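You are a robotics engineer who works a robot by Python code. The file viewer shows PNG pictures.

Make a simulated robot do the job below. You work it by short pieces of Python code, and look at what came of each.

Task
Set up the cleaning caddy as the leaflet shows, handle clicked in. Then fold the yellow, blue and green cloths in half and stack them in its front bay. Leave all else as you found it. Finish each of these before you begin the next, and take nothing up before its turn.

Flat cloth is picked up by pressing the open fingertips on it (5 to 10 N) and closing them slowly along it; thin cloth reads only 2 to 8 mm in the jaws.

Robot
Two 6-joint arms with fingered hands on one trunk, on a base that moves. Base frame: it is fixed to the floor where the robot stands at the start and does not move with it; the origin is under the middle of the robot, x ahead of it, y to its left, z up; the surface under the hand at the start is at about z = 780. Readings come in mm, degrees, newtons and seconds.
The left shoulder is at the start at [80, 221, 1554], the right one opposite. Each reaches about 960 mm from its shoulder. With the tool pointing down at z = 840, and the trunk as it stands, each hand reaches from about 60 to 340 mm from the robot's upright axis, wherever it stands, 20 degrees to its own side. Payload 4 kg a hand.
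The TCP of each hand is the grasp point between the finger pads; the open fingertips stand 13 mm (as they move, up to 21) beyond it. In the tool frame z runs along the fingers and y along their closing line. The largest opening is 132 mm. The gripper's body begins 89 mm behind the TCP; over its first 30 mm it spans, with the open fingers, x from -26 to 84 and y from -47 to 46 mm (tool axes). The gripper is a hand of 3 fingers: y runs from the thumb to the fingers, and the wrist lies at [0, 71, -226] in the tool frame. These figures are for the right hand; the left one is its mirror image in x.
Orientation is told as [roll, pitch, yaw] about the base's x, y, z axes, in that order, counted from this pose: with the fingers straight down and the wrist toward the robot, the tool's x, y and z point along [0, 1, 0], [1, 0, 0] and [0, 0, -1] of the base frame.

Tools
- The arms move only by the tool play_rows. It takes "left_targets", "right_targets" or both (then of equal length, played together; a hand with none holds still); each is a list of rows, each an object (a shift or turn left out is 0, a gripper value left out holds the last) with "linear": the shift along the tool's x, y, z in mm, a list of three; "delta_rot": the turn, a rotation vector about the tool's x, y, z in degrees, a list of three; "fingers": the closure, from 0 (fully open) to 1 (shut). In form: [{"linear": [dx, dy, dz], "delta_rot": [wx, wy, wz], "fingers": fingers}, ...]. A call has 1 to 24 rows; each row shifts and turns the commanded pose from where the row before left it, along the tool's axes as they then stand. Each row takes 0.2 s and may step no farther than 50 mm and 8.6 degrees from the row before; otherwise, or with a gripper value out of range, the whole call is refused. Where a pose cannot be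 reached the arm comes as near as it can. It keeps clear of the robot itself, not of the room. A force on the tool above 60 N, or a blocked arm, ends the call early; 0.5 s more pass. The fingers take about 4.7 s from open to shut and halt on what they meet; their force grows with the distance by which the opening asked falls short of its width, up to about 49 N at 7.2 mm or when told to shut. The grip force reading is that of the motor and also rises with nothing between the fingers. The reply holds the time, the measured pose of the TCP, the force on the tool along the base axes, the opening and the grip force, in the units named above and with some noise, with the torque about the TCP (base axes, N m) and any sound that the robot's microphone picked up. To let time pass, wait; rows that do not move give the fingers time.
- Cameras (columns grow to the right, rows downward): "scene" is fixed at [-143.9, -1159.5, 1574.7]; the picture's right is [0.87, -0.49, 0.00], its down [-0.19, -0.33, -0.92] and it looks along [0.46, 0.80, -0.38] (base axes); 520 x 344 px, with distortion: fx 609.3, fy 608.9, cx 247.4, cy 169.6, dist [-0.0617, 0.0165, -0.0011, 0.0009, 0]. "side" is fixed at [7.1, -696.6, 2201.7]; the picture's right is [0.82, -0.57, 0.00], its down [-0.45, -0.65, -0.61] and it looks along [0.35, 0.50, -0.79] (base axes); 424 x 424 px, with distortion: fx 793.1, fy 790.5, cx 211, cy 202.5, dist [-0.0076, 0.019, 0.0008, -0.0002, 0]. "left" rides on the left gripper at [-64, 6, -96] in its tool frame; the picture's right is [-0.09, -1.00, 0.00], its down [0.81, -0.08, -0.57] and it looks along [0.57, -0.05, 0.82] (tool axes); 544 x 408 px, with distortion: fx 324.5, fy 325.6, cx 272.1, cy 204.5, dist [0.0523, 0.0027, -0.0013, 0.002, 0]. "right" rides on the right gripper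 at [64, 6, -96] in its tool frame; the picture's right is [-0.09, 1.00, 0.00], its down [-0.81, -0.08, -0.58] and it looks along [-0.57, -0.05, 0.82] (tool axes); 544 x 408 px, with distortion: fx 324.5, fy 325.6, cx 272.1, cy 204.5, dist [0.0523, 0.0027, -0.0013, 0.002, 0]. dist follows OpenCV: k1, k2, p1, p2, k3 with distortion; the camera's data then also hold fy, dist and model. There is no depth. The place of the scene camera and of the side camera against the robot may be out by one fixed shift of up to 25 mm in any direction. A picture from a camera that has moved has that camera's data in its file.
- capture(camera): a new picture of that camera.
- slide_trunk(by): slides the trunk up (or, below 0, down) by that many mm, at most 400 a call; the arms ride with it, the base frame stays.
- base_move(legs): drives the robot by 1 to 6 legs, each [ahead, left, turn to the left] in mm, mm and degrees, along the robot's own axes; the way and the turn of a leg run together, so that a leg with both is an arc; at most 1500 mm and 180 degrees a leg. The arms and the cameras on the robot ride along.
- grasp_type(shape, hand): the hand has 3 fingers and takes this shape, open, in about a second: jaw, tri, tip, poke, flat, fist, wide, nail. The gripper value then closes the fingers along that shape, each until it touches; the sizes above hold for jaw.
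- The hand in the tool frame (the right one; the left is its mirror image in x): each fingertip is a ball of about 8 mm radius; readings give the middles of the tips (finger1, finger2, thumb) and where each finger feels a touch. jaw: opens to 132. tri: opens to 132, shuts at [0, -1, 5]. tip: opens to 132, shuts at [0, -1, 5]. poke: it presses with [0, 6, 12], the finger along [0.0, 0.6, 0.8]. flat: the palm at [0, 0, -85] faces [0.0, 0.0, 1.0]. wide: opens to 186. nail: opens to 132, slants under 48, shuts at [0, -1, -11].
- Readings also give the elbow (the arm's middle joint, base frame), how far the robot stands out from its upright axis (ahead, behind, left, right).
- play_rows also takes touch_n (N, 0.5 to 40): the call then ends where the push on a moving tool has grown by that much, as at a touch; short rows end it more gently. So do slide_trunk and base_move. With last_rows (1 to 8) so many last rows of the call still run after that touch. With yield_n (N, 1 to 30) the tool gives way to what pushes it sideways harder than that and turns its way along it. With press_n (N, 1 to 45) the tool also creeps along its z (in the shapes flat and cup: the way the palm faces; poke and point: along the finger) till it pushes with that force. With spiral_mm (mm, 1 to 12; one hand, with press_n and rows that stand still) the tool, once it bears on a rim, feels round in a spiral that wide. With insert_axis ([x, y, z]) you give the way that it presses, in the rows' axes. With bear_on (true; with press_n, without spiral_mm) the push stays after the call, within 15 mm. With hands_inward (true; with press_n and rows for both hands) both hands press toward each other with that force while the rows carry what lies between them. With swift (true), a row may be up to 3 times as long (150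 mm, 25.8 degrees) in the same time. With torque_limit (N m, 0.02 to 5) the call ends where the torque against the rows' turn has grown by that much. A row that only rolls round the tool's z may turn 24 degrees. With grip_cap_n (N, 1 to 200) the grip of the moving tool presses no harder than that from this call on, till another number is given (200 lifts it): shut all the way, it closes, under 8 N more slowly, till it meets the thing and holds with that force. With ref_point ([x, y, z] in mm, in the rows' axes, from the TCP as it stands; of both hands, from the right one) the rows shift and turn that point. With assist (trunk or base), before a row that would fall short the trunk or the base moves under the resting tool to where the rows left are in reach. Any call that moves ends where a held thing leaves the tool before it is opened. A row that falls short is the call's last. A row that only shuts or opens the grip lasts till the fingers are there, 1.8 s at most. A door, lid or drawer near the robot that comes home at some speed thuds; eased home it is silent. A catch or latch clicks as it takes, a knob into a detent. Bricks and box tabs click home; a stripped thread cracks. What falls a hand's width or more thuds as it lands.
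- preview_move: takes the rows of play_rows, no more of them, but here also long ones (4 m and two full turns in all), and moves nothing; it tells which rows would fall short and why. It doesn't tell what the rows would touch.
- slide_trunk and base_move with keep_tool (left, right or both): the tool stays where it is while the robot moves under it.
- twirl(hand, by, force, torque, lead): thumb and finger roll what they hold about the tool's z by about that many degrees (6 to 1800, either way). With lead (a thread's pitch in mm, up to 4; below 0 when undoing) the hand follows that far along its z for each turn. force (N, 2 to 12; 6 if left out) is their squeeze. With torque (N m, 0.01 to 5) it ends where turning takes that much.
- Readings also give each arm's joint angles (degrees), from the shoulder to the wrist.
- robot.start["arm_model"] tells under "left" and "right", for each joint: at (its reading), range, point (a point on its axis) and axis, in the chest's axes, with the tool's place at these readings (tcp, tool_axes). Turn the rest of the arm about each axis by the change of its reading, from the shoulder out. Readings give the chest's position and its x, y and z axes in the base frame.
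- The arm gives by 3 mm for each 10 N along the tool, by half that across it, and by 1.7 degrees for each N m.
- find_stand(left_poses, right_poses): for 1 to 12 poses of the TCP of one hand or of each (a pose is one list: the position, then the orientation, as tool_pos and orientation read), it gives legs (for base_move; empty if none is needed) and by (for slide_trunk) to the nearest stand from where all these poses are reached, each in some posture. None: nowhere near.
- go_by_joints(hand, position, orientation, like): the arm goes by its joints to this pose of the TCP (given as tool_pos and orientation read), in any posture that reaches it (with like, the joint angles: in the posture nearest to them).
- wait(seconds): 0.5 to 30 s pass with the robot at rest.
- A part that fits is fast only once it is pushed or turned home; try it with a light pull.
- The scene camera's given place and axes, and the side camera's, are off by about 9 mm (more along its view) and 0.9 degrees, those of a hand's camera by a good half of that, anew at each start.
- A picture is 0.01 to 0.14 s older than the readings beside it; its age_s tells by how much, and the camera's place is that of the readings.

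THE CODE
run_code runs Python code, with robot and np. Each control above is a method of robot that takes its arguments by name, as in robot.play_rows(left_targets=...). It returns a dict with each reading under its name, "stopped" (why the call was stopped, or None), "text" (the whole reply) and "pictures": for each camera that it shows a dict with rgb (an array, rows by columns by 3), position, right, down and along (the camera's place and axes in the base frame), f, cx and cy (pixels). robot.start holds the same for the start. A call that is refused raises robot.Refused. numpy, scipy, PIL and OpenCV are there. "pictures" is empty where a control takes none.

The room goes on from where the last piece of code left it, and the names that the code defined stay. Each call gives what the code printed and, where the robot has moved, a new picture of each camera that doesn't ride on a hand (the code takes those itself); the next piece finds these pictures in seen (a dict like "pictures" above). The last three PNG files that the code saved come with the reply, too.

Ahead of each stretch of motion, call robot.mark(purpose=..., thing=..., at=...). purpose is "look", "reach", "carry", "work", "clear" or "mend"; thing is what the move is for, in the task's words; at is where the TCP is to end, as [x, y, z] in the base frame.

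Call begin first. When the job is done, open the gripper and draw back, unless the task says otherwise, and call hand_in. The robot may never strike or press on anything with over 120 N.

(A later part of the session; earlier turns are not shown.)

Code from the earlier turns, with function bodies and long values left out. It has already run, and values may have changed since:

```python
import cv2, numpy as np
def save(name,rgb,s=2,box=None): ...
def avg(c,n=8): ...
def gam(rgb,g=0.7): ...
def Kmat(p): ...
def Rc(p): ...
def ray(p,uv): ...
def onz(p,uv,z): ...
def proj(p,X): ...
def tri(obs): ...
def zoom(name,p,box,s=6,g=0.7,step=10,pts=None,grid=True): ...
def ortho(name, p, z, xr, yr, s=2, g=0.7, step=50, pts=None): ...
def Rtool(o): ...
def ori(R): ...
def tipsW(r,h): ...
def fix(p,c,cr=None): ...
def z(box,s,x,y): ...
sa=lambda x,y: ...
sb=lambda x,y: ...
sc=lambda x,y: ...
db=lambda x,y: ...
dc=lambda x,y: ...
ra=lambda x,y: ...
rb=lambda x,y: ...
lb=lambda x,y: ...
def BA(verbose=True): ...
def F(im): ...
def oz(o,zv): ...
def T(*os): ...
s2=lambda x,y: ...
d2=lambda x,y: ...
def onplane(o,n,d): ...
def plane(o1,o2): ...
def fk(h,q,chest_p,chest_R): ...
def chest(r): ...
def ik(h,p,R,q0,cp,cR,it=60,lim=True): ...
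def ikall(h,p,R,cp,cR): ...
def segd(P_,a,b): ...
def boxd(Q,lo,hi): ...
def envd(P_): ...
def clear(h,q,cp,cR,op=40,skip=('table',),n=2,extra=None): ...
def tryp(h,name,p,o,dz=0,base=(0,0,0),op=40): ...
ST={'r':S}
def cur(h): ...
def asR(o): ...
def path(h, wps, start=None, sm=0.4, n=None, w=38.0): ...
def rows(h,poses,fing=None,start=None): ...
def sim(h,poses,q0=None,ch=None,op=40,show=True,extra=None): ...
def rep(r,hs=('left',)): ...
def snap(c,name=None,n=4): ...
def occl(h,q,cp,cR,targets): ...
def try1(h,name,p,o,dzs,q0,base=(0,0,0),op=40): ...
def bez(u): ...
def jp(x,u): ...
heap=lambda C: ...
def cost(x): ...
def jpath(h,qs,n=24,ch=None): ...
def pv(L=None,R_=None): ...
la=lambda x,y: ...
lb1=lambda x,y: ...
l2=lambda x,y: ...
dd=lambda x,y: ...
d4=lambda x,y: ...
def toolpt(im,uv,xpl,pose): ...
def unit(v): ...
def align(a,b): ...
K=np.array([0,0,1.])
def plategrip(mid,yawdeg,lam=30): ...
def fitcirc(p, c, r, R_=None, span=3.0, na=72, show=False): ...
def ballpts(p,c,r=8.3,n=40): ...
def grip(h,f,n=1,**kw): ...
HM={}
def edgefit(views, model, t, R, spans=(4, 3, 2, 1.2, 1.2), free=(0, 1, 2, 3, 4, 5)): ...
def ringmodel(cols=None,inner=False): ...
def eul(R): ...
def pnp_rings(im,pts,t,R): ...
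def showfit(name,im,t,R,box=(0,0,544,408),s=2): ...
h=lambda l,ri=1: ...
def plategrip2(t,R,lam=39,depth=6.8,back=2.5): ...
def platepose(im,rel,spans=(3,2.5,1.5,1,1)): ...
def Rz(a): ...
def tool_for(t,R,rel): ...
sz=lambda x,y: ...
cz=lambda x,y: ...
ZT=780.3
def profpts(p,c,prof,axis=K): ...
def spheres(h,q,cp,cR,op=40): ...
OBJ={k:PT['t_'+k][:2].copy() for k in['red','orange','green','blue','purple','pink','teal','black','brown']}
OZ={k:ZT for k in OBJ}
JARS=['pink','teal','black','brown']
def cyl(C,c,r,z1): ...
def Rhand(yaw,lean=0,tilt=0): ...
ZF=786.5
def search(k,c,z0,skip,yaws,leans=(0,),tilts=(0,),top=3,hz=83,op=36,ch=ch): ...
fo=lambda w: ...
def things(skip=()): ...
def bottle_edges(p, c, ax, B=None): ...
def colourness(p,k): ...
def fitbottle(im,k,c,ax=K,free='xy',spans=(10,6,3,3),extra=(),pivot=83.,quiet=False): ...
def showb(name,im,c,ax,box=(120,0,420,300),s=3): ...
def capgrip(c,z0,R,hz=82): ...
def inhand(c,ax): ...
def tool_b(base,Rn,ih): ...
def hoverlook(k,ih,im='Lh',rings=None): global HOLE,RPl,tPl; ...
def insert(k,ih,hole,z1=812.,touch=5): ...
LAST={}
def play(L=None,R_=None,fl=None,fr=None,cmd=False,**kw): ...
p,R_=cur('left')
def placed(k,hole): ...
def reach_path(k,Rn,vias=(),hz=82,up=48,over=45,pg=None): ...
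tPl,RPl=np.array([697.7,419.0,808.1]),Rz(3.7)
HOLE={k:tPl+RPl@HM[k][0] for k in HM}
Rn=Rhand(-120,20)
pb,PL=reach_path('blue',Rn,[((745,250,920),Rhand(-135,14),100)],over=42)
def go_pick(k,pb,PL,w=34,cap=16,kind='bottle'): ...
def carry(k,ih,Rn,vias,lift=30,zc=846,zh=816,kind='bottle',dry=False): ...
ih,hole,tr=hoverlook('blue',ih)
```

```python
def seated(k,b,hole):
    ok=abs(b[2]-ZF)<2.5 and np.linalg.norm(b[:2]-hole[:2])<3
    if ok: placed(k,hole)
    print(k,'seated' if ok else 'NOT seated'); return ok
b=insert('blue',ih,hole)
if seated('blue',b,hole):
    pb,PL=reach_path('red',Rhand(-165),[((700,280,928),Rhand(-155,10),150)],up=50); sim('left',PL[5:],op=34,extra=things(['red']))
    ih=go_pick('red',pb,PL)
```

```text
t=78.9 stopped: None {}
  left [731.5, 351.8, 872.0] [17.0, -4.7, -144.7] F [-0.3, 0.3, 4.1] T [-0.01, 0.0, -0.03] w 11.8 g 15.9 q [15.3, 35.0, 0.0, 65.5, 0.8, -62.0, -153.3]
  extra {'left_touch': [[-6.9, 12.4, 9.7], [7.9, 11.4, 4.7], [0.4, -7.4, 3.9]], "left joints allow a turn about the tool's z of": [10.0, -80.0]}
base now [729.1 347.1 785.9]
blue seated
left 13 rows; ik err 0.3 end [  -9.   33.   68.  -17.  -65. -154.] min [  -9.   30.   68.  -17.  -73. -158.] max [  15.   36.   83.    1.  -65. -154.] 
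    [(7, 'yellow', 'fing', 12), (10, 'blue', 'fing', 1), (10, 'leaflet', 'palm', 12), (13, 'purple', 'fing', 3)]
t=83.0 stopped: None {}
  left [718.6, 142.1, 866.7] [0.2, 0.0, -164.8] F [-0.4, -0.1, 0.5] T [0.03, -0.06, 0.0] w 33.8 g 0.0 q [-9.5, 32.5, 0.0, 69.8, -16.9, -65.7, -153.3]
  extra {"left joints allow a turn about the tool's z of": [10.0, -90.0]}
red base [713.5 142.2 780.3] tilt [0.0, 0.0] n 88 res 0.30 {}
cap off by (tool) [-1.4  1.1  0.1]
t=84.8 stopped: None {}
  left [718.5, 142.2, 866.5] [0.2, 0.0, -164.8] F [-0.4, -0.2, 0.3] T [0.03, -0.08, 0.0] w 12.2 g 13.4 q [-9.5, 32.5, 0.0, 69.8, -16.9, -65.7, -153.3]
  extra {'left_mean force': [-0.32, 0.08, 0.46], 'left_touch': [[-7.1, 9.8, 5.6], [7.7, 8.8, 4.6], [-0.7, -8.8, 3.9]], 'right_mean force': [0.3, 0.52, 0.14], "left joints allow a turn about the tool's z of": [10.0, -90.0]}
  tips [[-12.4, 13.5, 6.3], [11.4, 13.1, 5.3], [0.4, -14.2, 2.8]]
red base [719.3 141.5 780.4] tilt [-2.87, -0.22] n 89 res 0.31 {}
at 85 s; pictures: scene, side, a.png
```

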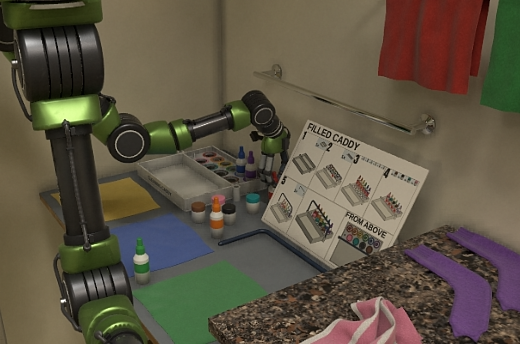

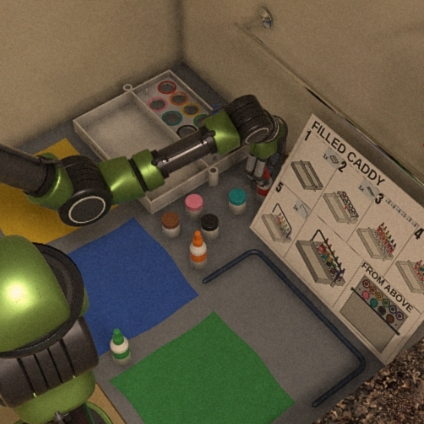

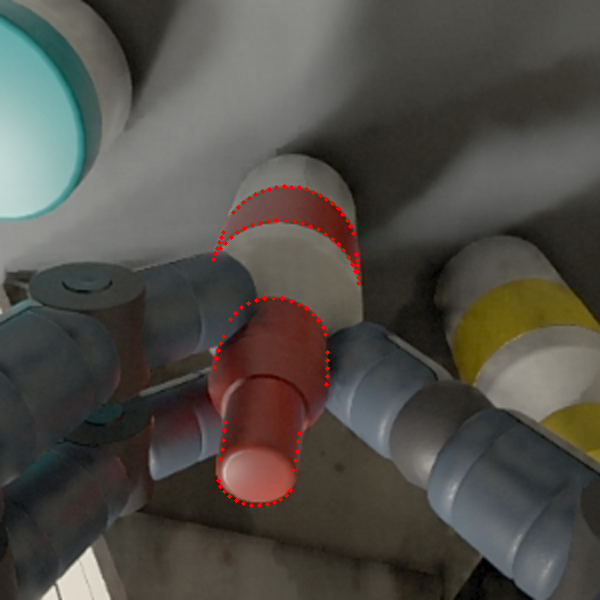

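```python
v=[(700,170,Rhand(-162)),(668,260,Rhand(-150)),(660,400,Rhand(-135)),(680,500,Rhand(-125))]
carry('red',ih,Rhand(-122),v,dry=True);
```

```text
left 22 rows; ik err 0.2 end [  25.   55.   35.  -23.  -60. -140.] min [  -9.   30.   35.  -23.  -82. -156.] max [  25.   55.   86.  -15.  -60. -140.] 
    [(10, 'yellow', 'fing', 0), (11, 'leaflet', 'palm', 0), (11, 'lwall', 'cam', 19), (35, 'teal', 'fing', 0)]
load clearance [(19, 'teal'), (30, 'yellow'), (32, 'purple')]
at 85 s; pictures: none, as the robot has not moved
```

```python
r=carry('red',ih,Rhand(-122),v)
ih,hole,tr=hoverlook('red',ih)
```

```text
left 22 rows; ik err 0.2 end [  25.   55.   35.  -23.  -60. -140.] min [  -9.   30.   35.  -23.  -82. -156.] max [  25.   55.   86.  -15.  -60. -140.] 
    [(10, 'yellow', 'fing', 0), (11, 'leaflet', 'palm', 0), (11, 'lwall', 'cam', 19), (35, 'teal', 'fing', 0)]
load clearance [(19, 'teal'), (30, 'yellow'), (32, 'purple')]
t=90.1 stopped: None {}
  left [718.6, 547.5, 903.1] [-0.3, -2.5, -122.2] F [-0.4, -0.3, 0.1] T [0.03, -0.05, -0.01] w 11.8 g 15.7 q [24.4, 52.6, 0.0, 39.9, -22.5, -61.8, -141.4]
  extra {'left_touch': [[-6.7, 9.3, 5.2], [7.5, 8.7, 5.0], [0.4, -9.3, 3.6]], "left joints allow a turn about the tool's z of": [20.0, -20.0]}
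red base [717.6 545.  817.1] tilt [-0.82, 0.47] n 88 res 0.46 {}
plate [698.4 419.1 808.1] 3.75 250 0.25 hole [716.6 543.3 808.1] base-hole [1.1 1.7 9. ]
at 90 s; pictures: scene, side, a.png
```

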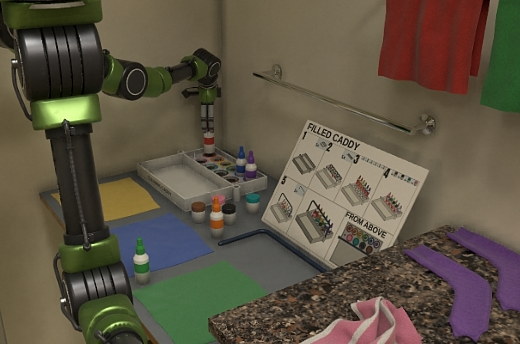

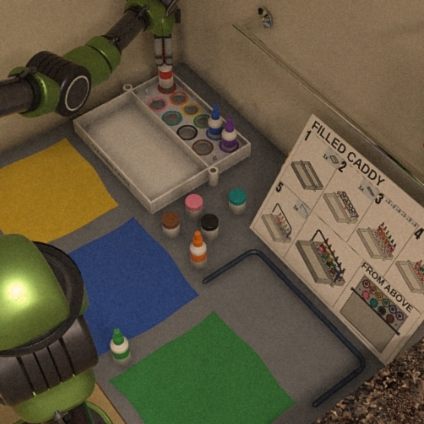

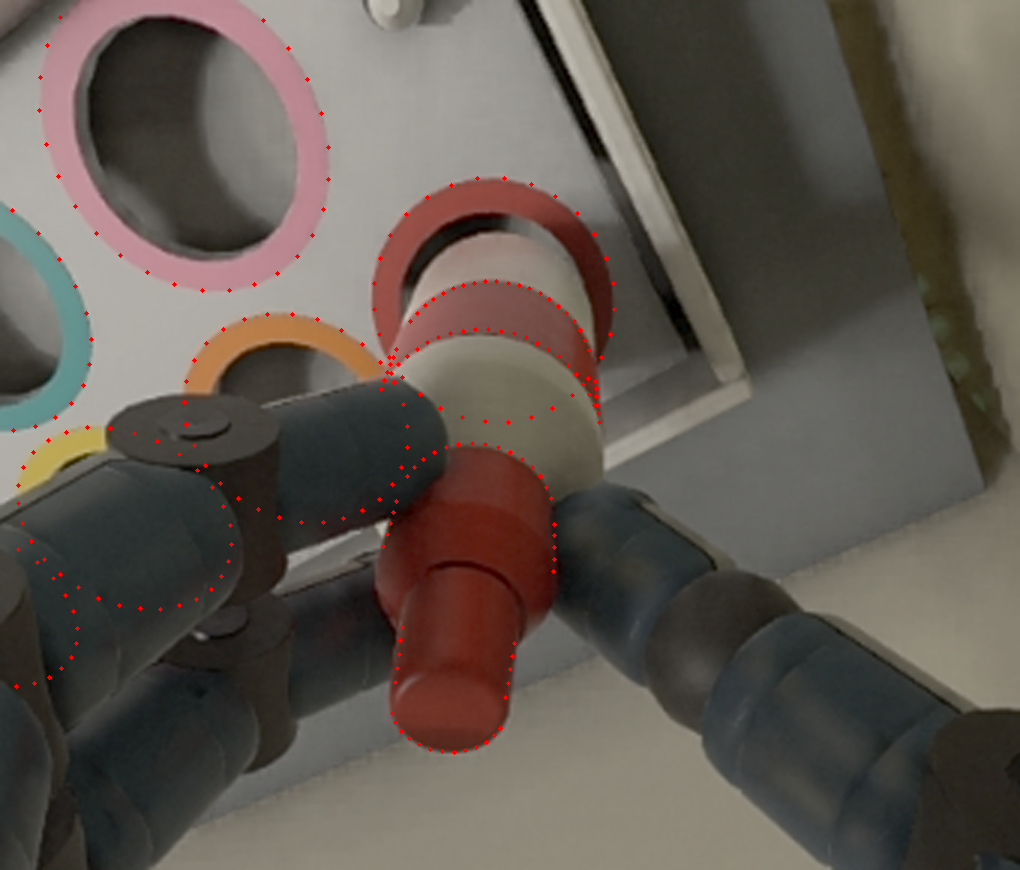

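```python
b=insert('red',ih,hole); seated('red',b,hole)
p=F('L14')
for uv in[(224,211),(258,228)]: print('stand foot',onz(p,uv,ZT))
search('yellow',OBJ['yellow'],ZT,['yellow'],range(-175,-149,5),(12,16,20),(0,4),top=6,op=30,hz=84)
```

```text
t=92.7 stopped: None {}
  left [717.9, 544.1, 871.8] [-1.3, -2.6, -122.1] F [-0.4, -0.4, 2.4] T [0.06, -0.04, 0.0] w 11.8 g 16.2 q [23.9, 54.4, 0.0, 31.1, -25.1, -56.2, -137.8]
  extra {'left_touch': [[-7.2, 9.1, 5.0], [6.6, 9.0, 4.8], [0.3, -9.1, 3.8]], "left joints allow a turn about the tool's z of": [20.0, -10.0]}
base now [715.6 542.3 785.8]
red seated
stand foot [750.7  97.9 780.3]
stand foot [787.7  99.  780.3]
yellow (-150, 20, 0, (4, 'bwall', 'fing'), [-4.0, 39.0, 57.0, -11.0, -53.0, -135.0])
yellow (-150, 16, 0, (2, 'leaflet', 'fing'), [-6.0, 40.0, 54.0, -14.0, -55.0, -135.0])
yellow (-150, 12, 0, (0, 'leaflet', 'fing'), [-7.0, 43.0, 51.0, -18.0, -56.0, -134.0])
yellow (-155, 12, 0, (-1, 'bwall', 'fing'), [-6.0, 43.0, 51.0, -14.0, -54.0, -141.0])
yellow (-155, 16, 0, (0, 'bwall', 'fing'), [-5.0, 41.0, 54.0, -10.0, -53.0, -141.0])
yellow (-155, 20, 0, (1, 'bwall', 'fing'), [-4.0, 39.0, 56.0, -6.0, -51.0, -142.0])
at 93 s; pictures: scene, side
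```

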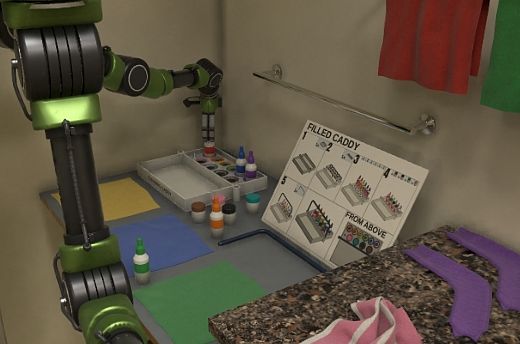

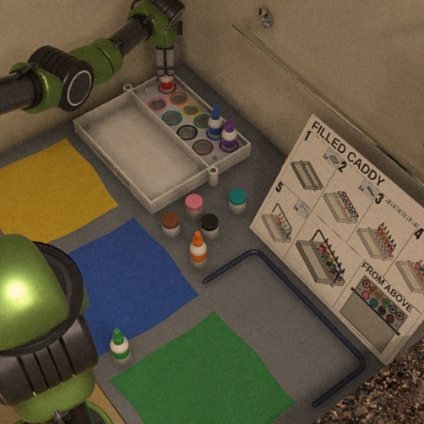

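```python
Rn=Rhand(-148,22); pb=capgrip(OBJ['yellow'],ZT,Rn,85); p,R_=cur('left')
PL=[(p,R_)]*3+path('left',[(p+[0,0,50],R_,110),((690,400,930),Rhand(-135,8),190),((735,205,922),Rn,170),(pb-38*Rn[:,2],Rn,90)])
PL2=path('left',[(pb,Rn,25)],start=PL[-1],sm=0.2)
sim('left',PL[5:]+PL2,op=30,extra=things(['yellow']))
robot.mark(purpose='reach',thing='yellow bottle',at=pb.round().tolist())
r=play(PL,fl=fo(30),cmd=True)
snap('left','Lp',3); c,ax,_=fitbottle('Lp','yellow',[*OBJ['yellow'],ZT])
p=F('Lp'); zoom('a.png',p,(0,0,544,408),2,g=0.5,step=40,pts=np.r_[proj(p,bottle_edges(p,c,ax)[0]),proj(p,[[844,y,ZT] for y in range(100,220,10)]+[[x,99,ZT] for x in range(700,800,10)])])
```

```text
left 25 rows; ik err 0.2 end [  -4.   38.   58.  -10.  -52. -133.] min [  -4.   30.   41.  -23.  -74. -148.] max [  24.   53.   83.   -5.  -52. -133.] 
    [(4, 'leaflet', 'fing', 23), (6, 'bwall', 'fing', 24), (6, 'red', 'fing', 0), (12, 'purple', 'fing', 8)]
t=97.4 stopped: None {}
  left [777.3, 153.8, 905.2] [22.0, -0.2, -147.8] F [-0.5, 0.6, -0.2] T [-0.09, -0.08, -0.06] w 30.1 g 0.1 q [-3.1, 35.9, 0.0, 67.8, -9.0, -59.9, -135.2]
  extra {"left joints allow a turn about the tool's z of": [20.0, -90.0]}
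yellow base [782.6 140.2 780.3] tilt [0.0, 0.0] n 97 res 0.44 {}
at 97 s; pictures: scene, side, a.png
```

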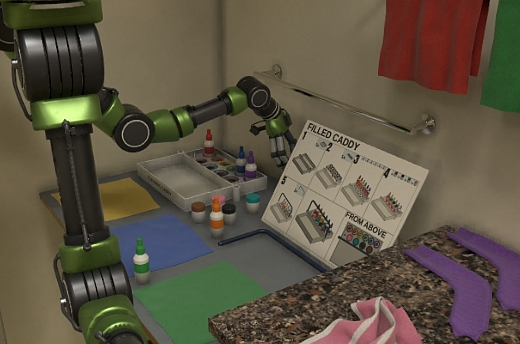

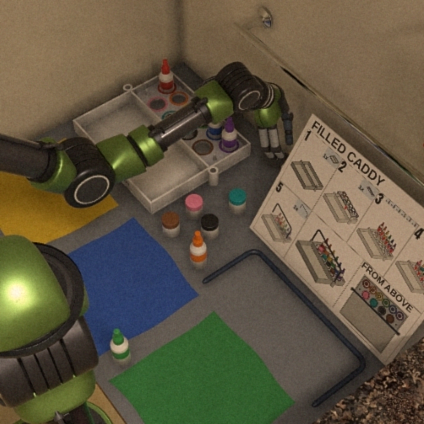

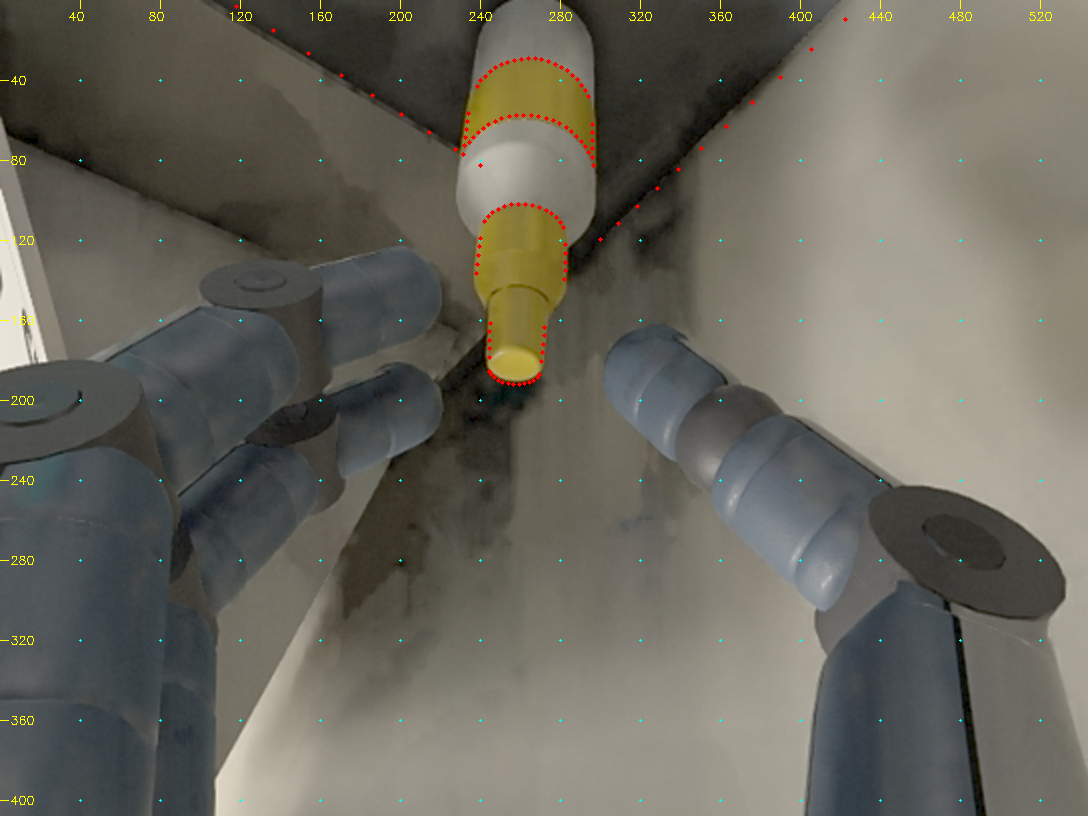

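```python
OBJ['yellow']=c[:2]; pb=capgrip(OBJ['yellow'],ZT,Rn,85)
r=play(path('left',[(pb,Rn,25)],sm=0.2),touch_n=5)
if not r['stopped']:
    r=grip('left',1.0,grip_cap_n=16)
    snap('left','Lp',3); c,ax,_=fitbottle('Lp','yellow',c,free='xyab',spans=(14,8,4,3,3)); showb('a.png','Lp',c,ax,s=2); ih=inhand(c,ax)
    v=[(755,172,Rhand(-148,22),835),(680,235,Rhand(-146,22)),(660,340,Rhand(-143,22)),(672,430,Rhand(-140,22))]
    carry('yellow',ih,Rhand(-140,22),v,lift=12,dry=True)
```

```text
t=100.2 stopped: None {}
  left [785.1, 143.4, 869.3] [22.0, -0.2, -147.8] F [-0.3, 0.6, -0.1] T [-0.1, -0.05, -0.09] w 30.1 g 0.1 q [-4.0, 37.0, 0.0, 59.8, -10.5, -53.3, -132.7]
  extra {"left joints allow a turn about the tool's z of": [20.0, -70.0]}
t=101.8 stopped: None {}
  left [785.4, 144.7, 869.3] [22.0, -0.2, -147.8] F [0.2, 0.3, 0.3] T [-0.04, 0.05, -0.08] w 15.3 g 15.2 q [-3.9, 37.1, 0.0, 59.7, -10.4, -53.2, -132.8]
  extra {'left_mean force': [-0.05, 0.33, 0.13], 'left_touch': [[-8.7, 10.4, 6.1], [8.3, 10.0, 2.8], [-0.4, -8.1, 2.8]], 'right_mean force': [0.23, 0.48, 0.08], "left joints allow a turn about the tool's z of": [20.0, -70.0]}
  tips [[-12.2, 14.4, 4.7], [11.8, 14.4, 5.5], [0.3, -13.6, 3.9]]
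yellow base [788.2 140.1 780.4] tilt [-2.83, -0.04] n 80 res 0.39 {}
left 20 rows; ik err 0.2 end [  25.   38.   64.    7.  -61. -158.] min [  -4.   24.   59.  -10.  -75. -158.] max [  25.   38.   93.    7.  -53. -133.] 
    [(8, 'bwall', 'fing', 0), (8, 'leaflet', 'fing', 0), (38, 'bar', 'flange', 2), (39, 'purple', 'fing', 7)]
load clearance [(29, 'purple'), (32, 'blue'), (46, 'teal')]
at 102 s; pictures: scene, side, a.png
```

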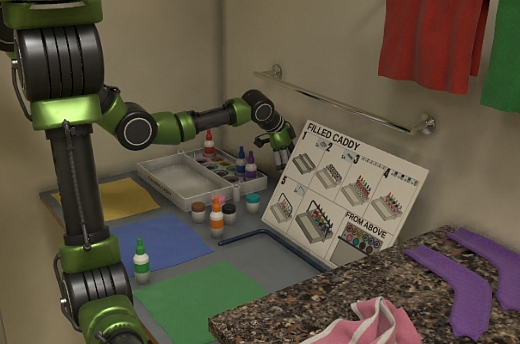

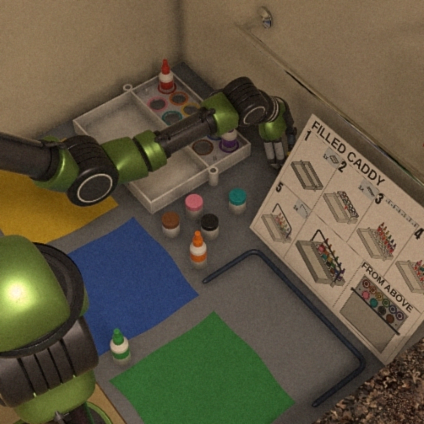

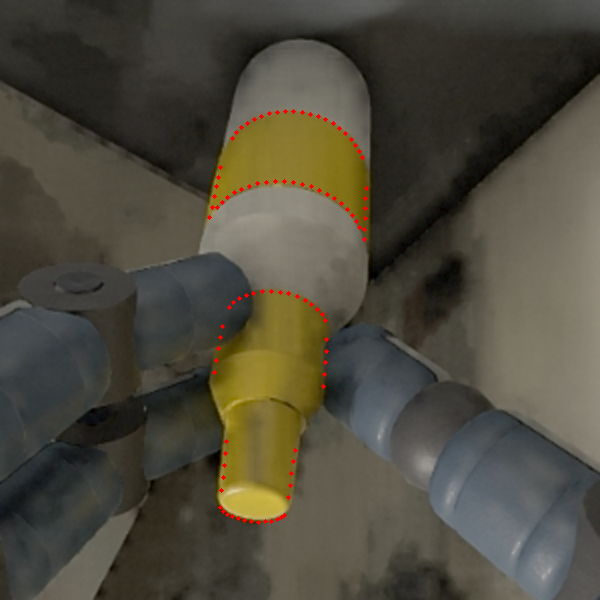

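```python
def deliver(k,ih,Rn,v,lift=30):
    r=carry(k,ih,Rn,v,lift=lift)
    if r['stopped']: return False
    ih2,hole,tr=hoverlook(k,ih); p,R_=cur('left')
    if np.linalg.norm(ih2[0]-ih[0])>7 or np.linalg.norm(hole-HOLE[k])>2.5: print('check'); globals().update(ih=ih2,hole=hole); return False
    b=insert(k,ih2,hole); globals().update(ih=ih2,hole=hole); return seated(k,b,hole)
ok=deliver('yellow',ih,Rhand(-140,22),v,lift=12)
OBJ['orange']=np.array([501.0,80.0])
if ok:
    pb,PL=reach_path('orange',Rhand(-145,0,-4),[((620,300,930),Rhand(-143,8,-4),200)],up=50); sim('left',PL[5:],op=34,extra=things(['orange']))
```

```text
left 20 rows; ik err 0.2 end [  25.   38.   64.    7.  -61. -158.] min [  -4.   24.   59.  -10.  -75. -158.] max [  25.   38.   93.    7.  -53. -133.] 
    [(8, 'bwall', 'fing', 0), (8, 'leaflet', 'fing', 0), (38, 'bar', 'flange', 2), (39, 'purple', 'fing', 7)]
load clearance [(29, 'purple'), (32, 'blue'), (46, 'teal')]
t=106.7 stopped: None {}
  left [724.7, 450.9, 904.6] [20.4, -2.5, -140.3] F [0.4, 0.8, -0.2] T [-0.09, 0.08, -0.1] w 15.1 g 15.9 q [24.8, 37.6, 0.0, 65.5, 6.6, -61.7, -158.1]
  extra {'left_touch': [[-8.9, 9.7, 6.1], [8.2, 9.4, 2.7], [0.0, -7.6, 2.4]], "left joints allow a turn about the tool's z of": [10.0, -90.0]}
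yellow base [724.8 445.6 815.7] tilt [-0.85, 0.82] n 87 res 0.55 {}
plate [698.1 418.5 808.1] 3.73 231 0.27 hole [722.8 444.7 808.1] base-hole [2.  0.9 7.6]
t=109.5 stopped: None {}
  left [724.3, 448.0, 874.3] [19.3, -2.6, -140.2] F [0.5, -0.3, 2.6] T [0.0, 0.11, -0.07] w 15.1 g 15.6 q [24.2, 37.1, 0.0, 61.5, 5.4, -57.5, -158.1]
  extra {'left_touch': [[-7.5, 10.4, 6.6], [7.9, 9.3, 3.4], [-0.1, -8.3, 3.5]], "left joints allow a turn about the tool's z of": [10.0, -80.0]}
base now [723.2 443.9 785.3]
yellow seated
left 18 rows; ik err 0.3 end [ -24.    8.  107.  -30.  -93. -129.] min [ -24.    8.   67.  -30.  -99. -157.] max [  24.   38.  111.    5.  -64. -129.] 
    [(9, 'yellow', 'fing', 1), (36, 'black', 'fing', 17), (43, 'blue', 'fing', 3), (57, 'bwall', 'fing', 0)]
at 110 s; pictures: scene, side, a.png
```

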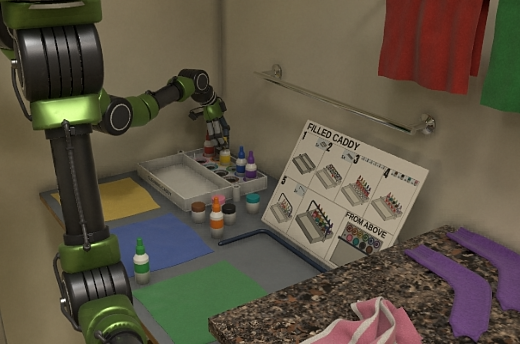

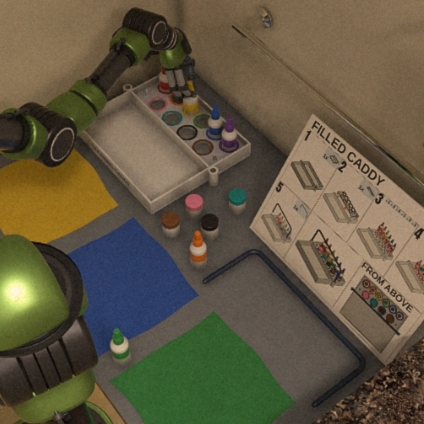

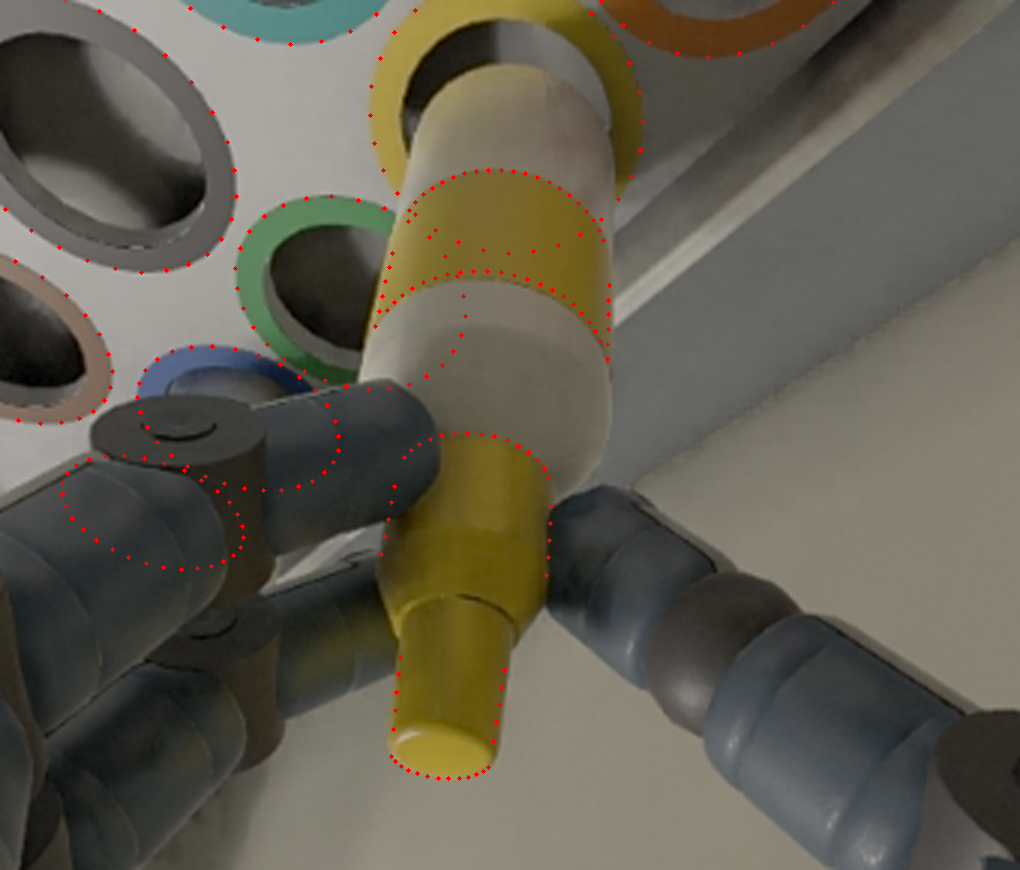

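```python
def reach_ok(PL,h='left'):
    t=robot.preview_move(**{h+'_targets':rows(h,PL)[:24]})['text'].split('\n')[0]; print('preview:',t); return 'every row' in t
if reach_ok(PL):
    ih=go_pick('orange',pb,PL)
    if ih is not None:
        v=[(560,240,Rhand(-145,0,-4)),(655,450,Rhand(-145,0,-4)),(680,490,Rhand(-145,0,-4))]
        carry('orange',ih,Rhand(-145,0,-4),v,lift=62,dry=True)
```

```text
preview: every row is in reach
t=115.3 stopped: None {}
  left [504.8, 81.3, 866.5] [0.0, -4.0, -145.0] F [-0.1, 0.0, 0.8] T [0.0, -0.02, 0.0] w 33.9 g 0.1 q [-24.1, 7.8, 0.0, 107.1, -30.3, -93.8, -128.7]
  extra {"left joints allow a turn about the tool's z of": [40.0, -30.0]}
orange base [500.   79.4 780.3] tilt [0.0, 0.0] n 89 res 0.45 {}
cap off by (tool) [-1.2  0.9  0.2]
t=117.0 stopped: None {}
  left [504.7, 81.5, 866.2] [0.0, -4.0, -145.0] F [0.0, -0.4, 0.8] T [0.07, 0.0, 0.01] w 13.3 g 15.6 q [-24.1, 7.8, 0.0, 107.1, -30.3, -93.8, -128.7]
  extra {'left_mean force': [0.09, -0.37, 0.75], 'left_touch': [[-7.9, 11.4, 5.1], [6.9, 10.9, 4.0], [-0.2, -6.6, 3.5]], 'right_mean force': [0.32, 0.49, 0.07], "left joints allow a turn about the tool's z of": [40.0, -30.0]}
  tips [[-12.3, 15.7, 4.5], [12.8, 15.3, 5.3], [0.0, -11.1, 3.0]]
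orange base [503.4  78.8 780.4] tilt [-2.93, -0.35] n 90 res 0.46 {}
left 26 rows; ik err 0.3 end [  22.   52.   40.   -9.  -60. -165.] min [ -24.    8.   40.  -30. -101. -168.] max [  23.   52.  113.   -8.  -60. -129.] 
    [(16, 'yellow', 'fing', 25), (26, 'red', 'fing', 25), (37, 'bwall', 'palm', 24), (40, 'lwall', 'cam', 21)]
load clearance [(9, 'pink'), (15, 'red'), (16, 'brown')]
at 117 s; pictures: scene, side, a.png
```

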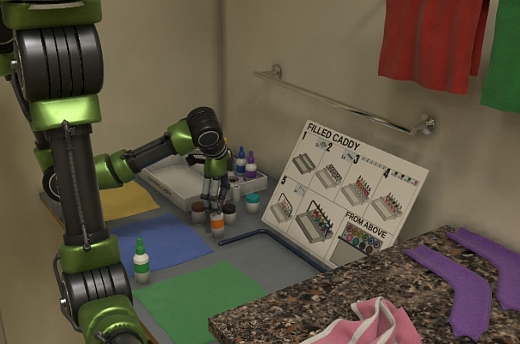

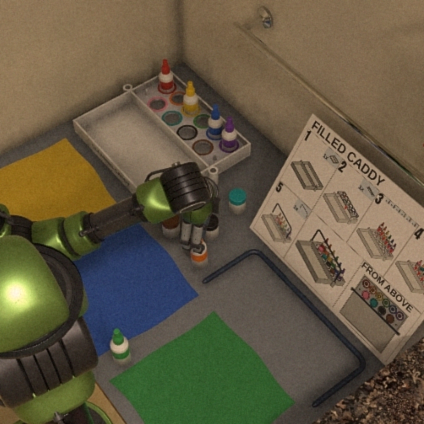

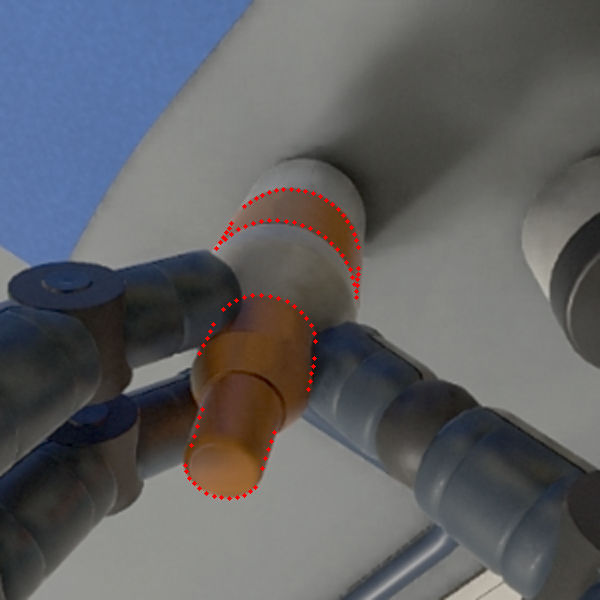

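```python
def carry(k,ih,Rn,vias,lift=30,zc=848,zh=816,kind='bottle',dry=False,v=190):
    H=HOLE[k]; p,R_=cur('left')
    W=[(p+[0,0,lift],R_,100)]+[(*tool_b([q[0],q[1],q[3] if len(q)>3 else zc],q[2],ih),v) for q in vias]+[(*tool_b([*H[:2],zc],Rn,ih),90),(*tool_b([*H[:2],zh],Rn,ih),60)]
    PL=path('left',W); sim('left',PL,op=20,extra=things([k]))
    ex=things([k]); ex.pop('caddy'); Bp=np.array([p_+R2@(ih[0]+hh*ih[1]) for p_,R2 in PL for hh in(17,35,55)])
    print('load clearance',sorted((int(f(Bp).min()-17),n) for n,f in ex.items())[:3])
    if dry: return PL
    robot.mark(purpose='carry',thing=k+' '+kind,at=tool_b([*H[:2],ZF],Rn,ih)[0].round().tolist())
    return play(PL)
Ro=Rhand(-140,0,-4)
ok=deliver('orange',ih,Ro,[(560,240,Rhand(-143,0,-4)),(645,450,Ro),(672,490,Ro)],lift=62)
if ok:
    for yaw,le in[(-170,0),(-160,0),(-175,-10)]:
        Rn=Rhand(yaw,le,-2); pb,PL=reach_path('green',Rn,[((560,280,925),Rhand(-150,0,-3),220),((400,60,915),Rhand(yaw+5,le,-2),220)],up=48,over=42,hz=84); sim('left',PL[5:],op=34,extra=things(['green']))
        print(robot.preview_move(left_targets=rows('left',PL[4::2]+[PL[-1]]))['text'].split('\n')[0])
```

```text
left 23 rows; ik err 0.3 end [  22.   53.   39.  -12.  -61. -159.] min [ -24.    8.   39.  -30. -101. -163.] max [  23.   53.  113.  -11.  -61. -129.] 
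    [(15, 'yellow', 'fing', 22), (24, 'red', 'fing', 21), (38, 'bwall', 'palm', 19), (42, 'lwall', 'cam', 18)]
load clearance [(15, 'red'), (16, 'yellow'), (17, 'pink')]
t=122.2 stopped: None {}
  left [724.4, 498.4, 901.4] [-1.2, -6.5, -139.9] F [0.1, 0.2, -0.2] T [-0.03, -0.02, -0.01] w 13.0 g 15.9 q [21.9, 50.7, 0.0, 43.8, -12.1, -63.1, -159.8]
  extra {'left_touch': [[-7.9, 10.4, 4.2], [6.7, 10.9, 3.8], [-0.2, -7.5, 4.2]], "left joints allow a turn about the tool's z of": [10.0, -30.0]}
orange base [717.7 492.8 815.9] tilt [1.49, 2.02] n 89 res 0.47 {}
plate [698.1 418.9 808.1] 3.72 183 0.26 hole [719.6 494.1 808.1] base-hole [-1.8 -1.3  7.8]
t=124.8 stopped: None {}
  left [723.8, 496.8, 871.5] [-1.7, -4.0, -139.9] F [-0.5, 0.5, 2.1] T [0.01, -0.05, -0.01] w 13.7 g 16.6 q [21.3, 48.5, 0.0, 42.6, -14.4, -57.7, -157.8]
  extra {'left_touch': [[-7.8, 10.6, 3.2], [7.9, 11.5, 3.7], [-0.3, -6.5, 3.9]], "left joints allow a turn about the tool's z of": [10.0, -30.0]}
base now [719.5 494.2 785.7]
orange seated
left 23 rows; ik err 0.3 end [ -64.  -13.  129.  -37. -101. -118.] min [ -64.  -13.   51.  -38. -106. -162.] max [  21.   48.  134.  -13.  -65. -118.] 
    [(5, 'orange', 'fing', 1), (12, 'yellow', 'fing', 0), (27, 'red', 'fing', 0), (47, 'bwall', 'fing', 0)]
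every row is in reach
left 23 rows; ik err 0.3 end [ -64.  -12.  128.  -40. -107. -111.] min [ -64.  -12.   51.  -41. -112. -162.] max [  21.   48.  133.  -13.  -65. -111.] 
    [(5, 'orange', 'fing', 1), (12, 'yellow', 'fing', 0), (27, 'red', 'fing', 0), (47, 'bwall', 'fing', 0)]
every row is in reach
left 23 rows; ik err 0.3 end [ -66.   -8.  124.  -41. -106. -127.] min [ -66.   -8.   51.  -42. -111. -162.] max [  21.   48.  129.  -13.  -65. -127.] 
    [(5, 'orange', 'fing', 1), (12, 'yellow', 'fing', 0), (27, 'red', 'fing', 0), (47, 'bwall', 'fing', 0)]
every row is in reach
at 125 s; pictures: scene, side, a.png
```

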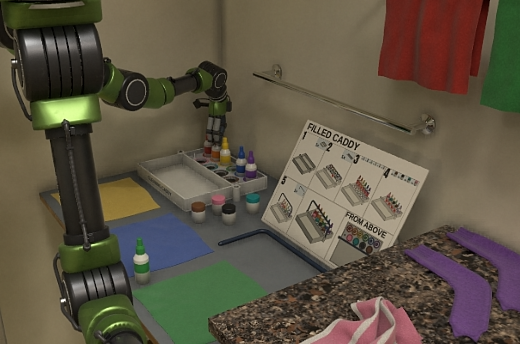

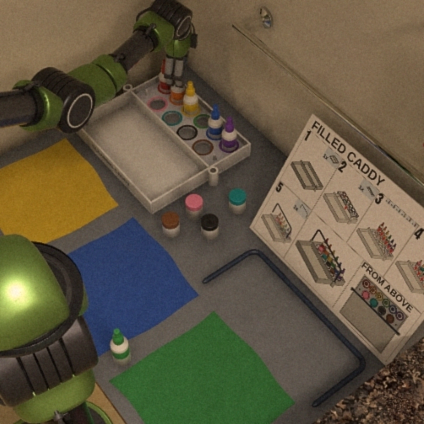

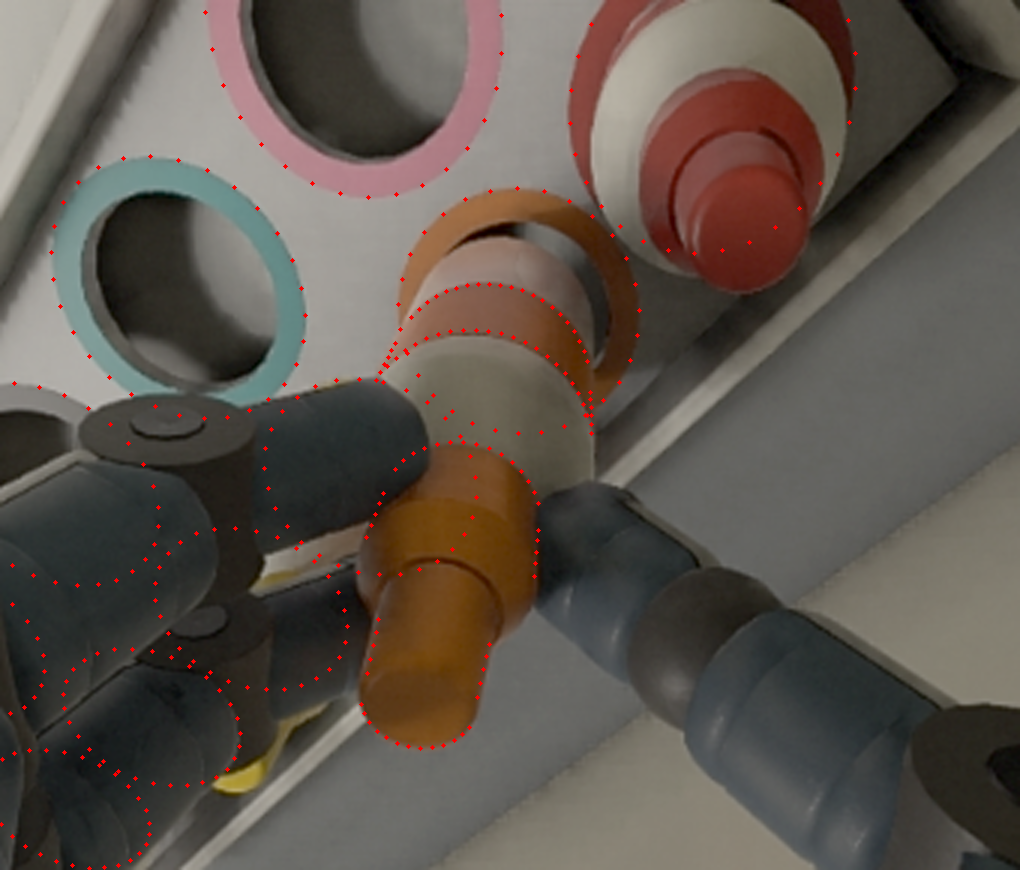

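```python
Rn=Rhand(-168,0,-2); pb=capgrip(OBJ['green'],ZT,Rn,84); p,R_=cur('left')
PL=[(p,R_)]*3+path('left',[(p+[0,0,50],R_,110),((560,280,925),Rhand(-150,0,-3),220),((400,60,918),Rhand(-163,0,-2),220),(pb+[0,0,44],Rn,170)])
robot.mark(purpose='reach',thing='green bottle',at=pb.round().tolist())
r=play(PL,fl=fo(34),cmd=True)
snap('left','Lp',3); c,ax,_=fitbottle('Lp','green',[*OBJ['green'],ZT]); showb('b.png','Lp',c,ax,s=2)
if np.linalg.norm(c[:2]-OBJ['green'])<5 and not r['stopped']:
    OBJ['green']=c[:2]; pb=capgrip(OBJ['green'],ZT,Rn,84)
    ih=go_pick('green',pb,path('left',[(pb+[0,0,25],Rn,60),(pb,Rn,60)]))
    Rq=Rhand(-148,0,-2); v=[(400,110,Rhand(-160,0,-2)),(540,300,Rhand(-150,0,-2)),(670,390,Rq)]
    if ih is not None: PL=carry('green',ih,Rq,v,lift=40,dry=True,v=210); reach_ok(PL)
```

```text
t=130.8 stopped: None {}
  left [259.5, -18.4, 914.2] [-0.4, -2.0, -167.8] F [0.1, -0.1, -0.2] T [0.01, 0.01, 0.0] w 34.5 g 0.0 q [-65.0, -9.3, 0.0, 134.3, -39.8, -110.1, -122.1]
  extra {"left joints allow a turn about the tool's z of": [50.0, -10.0]}
green base [255.1 -21.5 780.3] tilt [0.0, 0.0] n 67 res 0.16 {}
t=132.5 stopped: None {}
  left [258.5, -21.9, 869.9] [-0.4, -2.1, -167.8] F [0.1, 0.1, 0.3] T [-0.01, 0.02, -0.01] w 34.5 g 0.1 q [-65.4, -12.1, 0.0, 128.7, -38.2, -103.8, -116.3]
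  extra {"left joints allow a turn about the tool's z of": [50.0, -10.0]}
green base [255.1 -20.9 780.3] tilt [0.0, 0.0] n 68 res 0.34 {}
cap off by (tool) [-1.6 -1.   3.4]
t=134.5 stopped: None {}
  left [258.6, -21.2, 870.0] [-0.4, -2.1, -167.8] F [0.0, -0.1, 0.6] T [0.02, -0.01, -0.01] w 11.4 g 11.2 q [-65.3, -12.2, 0.0, 128.8, -38.2, -103.8, -116.3]
  extra {'left_mean force': [-0.08, -0.05, 0.46], 'left_touch': [[-7.9, 12.2, 4.9], [7.9, 8.9, 5.5], [-1.2, -7.6, 3.5]], 'right_mean force': [0.17, 0.3, -0.24], "left joints allow a turn about the tool's z of": [50.0, -10.0]}
  tips [[-11.5, 16.0, 5.0], [11.7, 12.0, 4.7], [0.2, -12.7, 3.2]]
green base [256.1 -20.4 780.3] tilt [-1.71, -0.18] n 69 res 0.34 {}
left 24 rows; ik err 0.2 end [  14.   43.   58.  -12.  -67. -161.] min [ -64.  -12.   58.  -38. -108. -164.] max [  14.   43.  136.  -11.  -67. -117.] 
    [(16, 'blue', 'fing', 22), (29, 'yellow', 'fing', 22), (38, 'bar', 'wrist', 23), (39, 'bwall', 'fing', 20)]
load clearance [(15, 'blue'), (15, 'yellow'), (24, 'brown')]
preview: every row is in reach
at 135 s; pictures: scene, side, b.png, a.png
```

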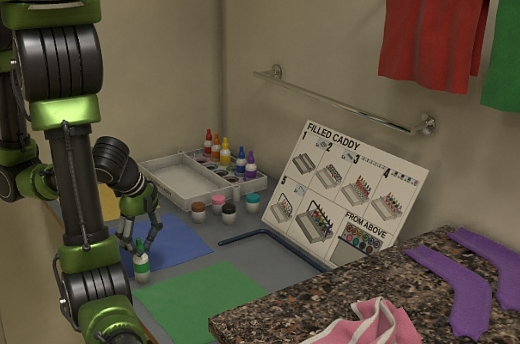

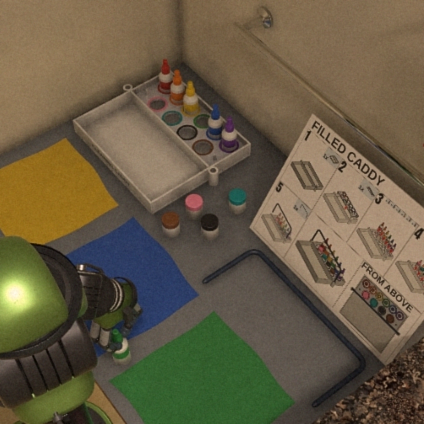

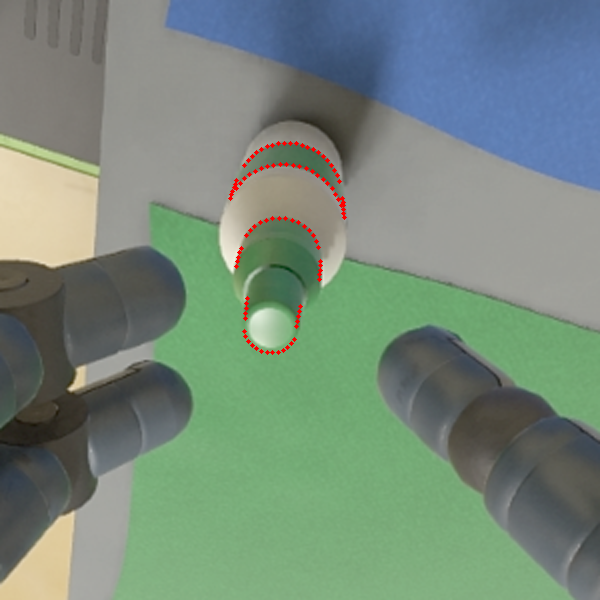

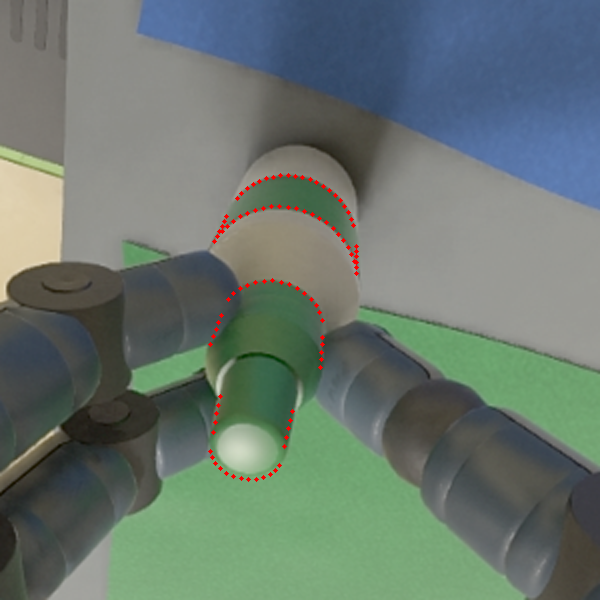

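```python
def deliver(k,ih,Rn,v,lift=30,**kw):
    r=carry(k,ih,Rn,v,lift=lift,**kw)
    if r['stopped']: return False
    ih2,hole,tr=hoverlook(k,ih); p,R_=cur('left')
    if np.linalg.norm(ih2[0]-ih[0])>7 or np.linalg.norm(hole-HOLE[k])>2.5: print('check'); globals().update(ih=ih2,hole=hole); return False
    b=insert(k,ih2,hole); globals().update(ih=ih2,hole=hole); return seated(k,b,hole)
ok=deliver('green',ih,Rq,v,lift=40,v_=None) if False else deliver('green',ih,Rq,v,lift=40)
# jar shape from earlier pictures
p=F('L14'); print('teal lid',fitcirc(p,[*OBJ['teal'],829],18.3,span=2))
for im,k in[('R0','black'),('side2','pink'),('side2','black'),('side2','brown'),('side2','teal')]: print(im,k,fitcirc(F(im),[*OBJ[k],829],18.3,span=3))
JP=[(0,18),(10,18),(20,18),(35,18),(36,18.3),(49,18.3)]
zoom('b.png',F('L14'),(70,60,190,160),8,g=0.7,grid=False,pts=proj(p,profpts(p,[*OBJ['teal'],ZT],JP)))
p=F('scene2'); zoom('c.png',p,(185,185,265,230),14,grid=False,pts=np.concatenate([proj(p,profpts(p,[*OBJ[k],ZT],JP)) for k in JARS]))
```

```text
left 26 rows; ik err 0.3 end [  14.   43.   58.  -12.  -67. -161.] min [ -64.  -12.   58.  -38. -108. -164.] max [  14.   43.  136.  -11.  -67. -117.] 
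    [(16, 'blue', 'fing', 24), (29, 'yellow', 'fing', 24), (38, 'bar', 'wrist', 25), (39, 'bwall', 'fing', 22)]
load clearance [(15, 'blue'), (15, 'yellow'), (23, 'brown')]
t=140.8 stopped: None {}
  left [732.7, 396.6, 903.0] [-0.2, -3.9, -148.2] F [-0.3, 0.4, -0.1] T [-0.06, -0.05, -0.01] w 11.5 g 11.1 q [13.6, 42.0, 0.0, 60.0, -11.6, -67.7, -160.8]
  extra {'left_touch': [[-7.7, 10.6, 3.7], [7.4, 8.5, 4.5], [-1.2, -8.0, 4.4]], "left joints allow a turn about the tool's z of": [10.0, -60.0]}
green base [726.4 392.8 813.5] tilt [1.14, 2.33] n 77 res 0.48 {}
plate [697.8 419.1 808.1] 3.84 159 0.36 hole [725.7 396.4 808.1] base-hole [ 0.7 -3.6  5.4]
t=143.3 stopped: None {}
  left [729.4, 396.6, 875.4] [-1.5, -1.8, -148.1] F [-0.5, -0.3, 2.9] T [0.09, -0.03, 0.0] w 12.0 g 16.2 q [13.0, 39.7, 0.0, 59.1, -14.2, -63.1, -159.3]
  extra {'left_touch': [[-7.8, 11.6, 4.1], [6.3, 8.6, 5.1], [-1.0, -7.2, 4.1]], "left joints allow a turn about the tool's z of": [10.0, -60.0]}
base now [724.8 396.2 785.7]
green seated
teal lid (array([652.5, 152.2, 829. ]), np.float64(18.019315710386227), 56, 0.11578044531141884)
R0 black (array([563.9, 131. , 829. ]), np.float64(18.86286142491917), 41, 0.03874226192181496)
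side2 pink (array([566.2, 194.5, 829. ]), np.float64(19.186576317654232), 72, 0.16048880605993965)
side2 black (array([563.9, 130.6, 829. ]), np.float64(19.14919336401491), 66, 0.17516001394238145)
side2 brown (array([498., 183., 829.]), np.float64(18.886418458531384), 67, 0.5318982121370652)
side2 teal (array([653.1, 153.4, 829. ]), np.float64(19.047601143891256), 72, 0.3011757543523519)
at 143 s; pictures: scene, side, a.png, b.png, c.png
```

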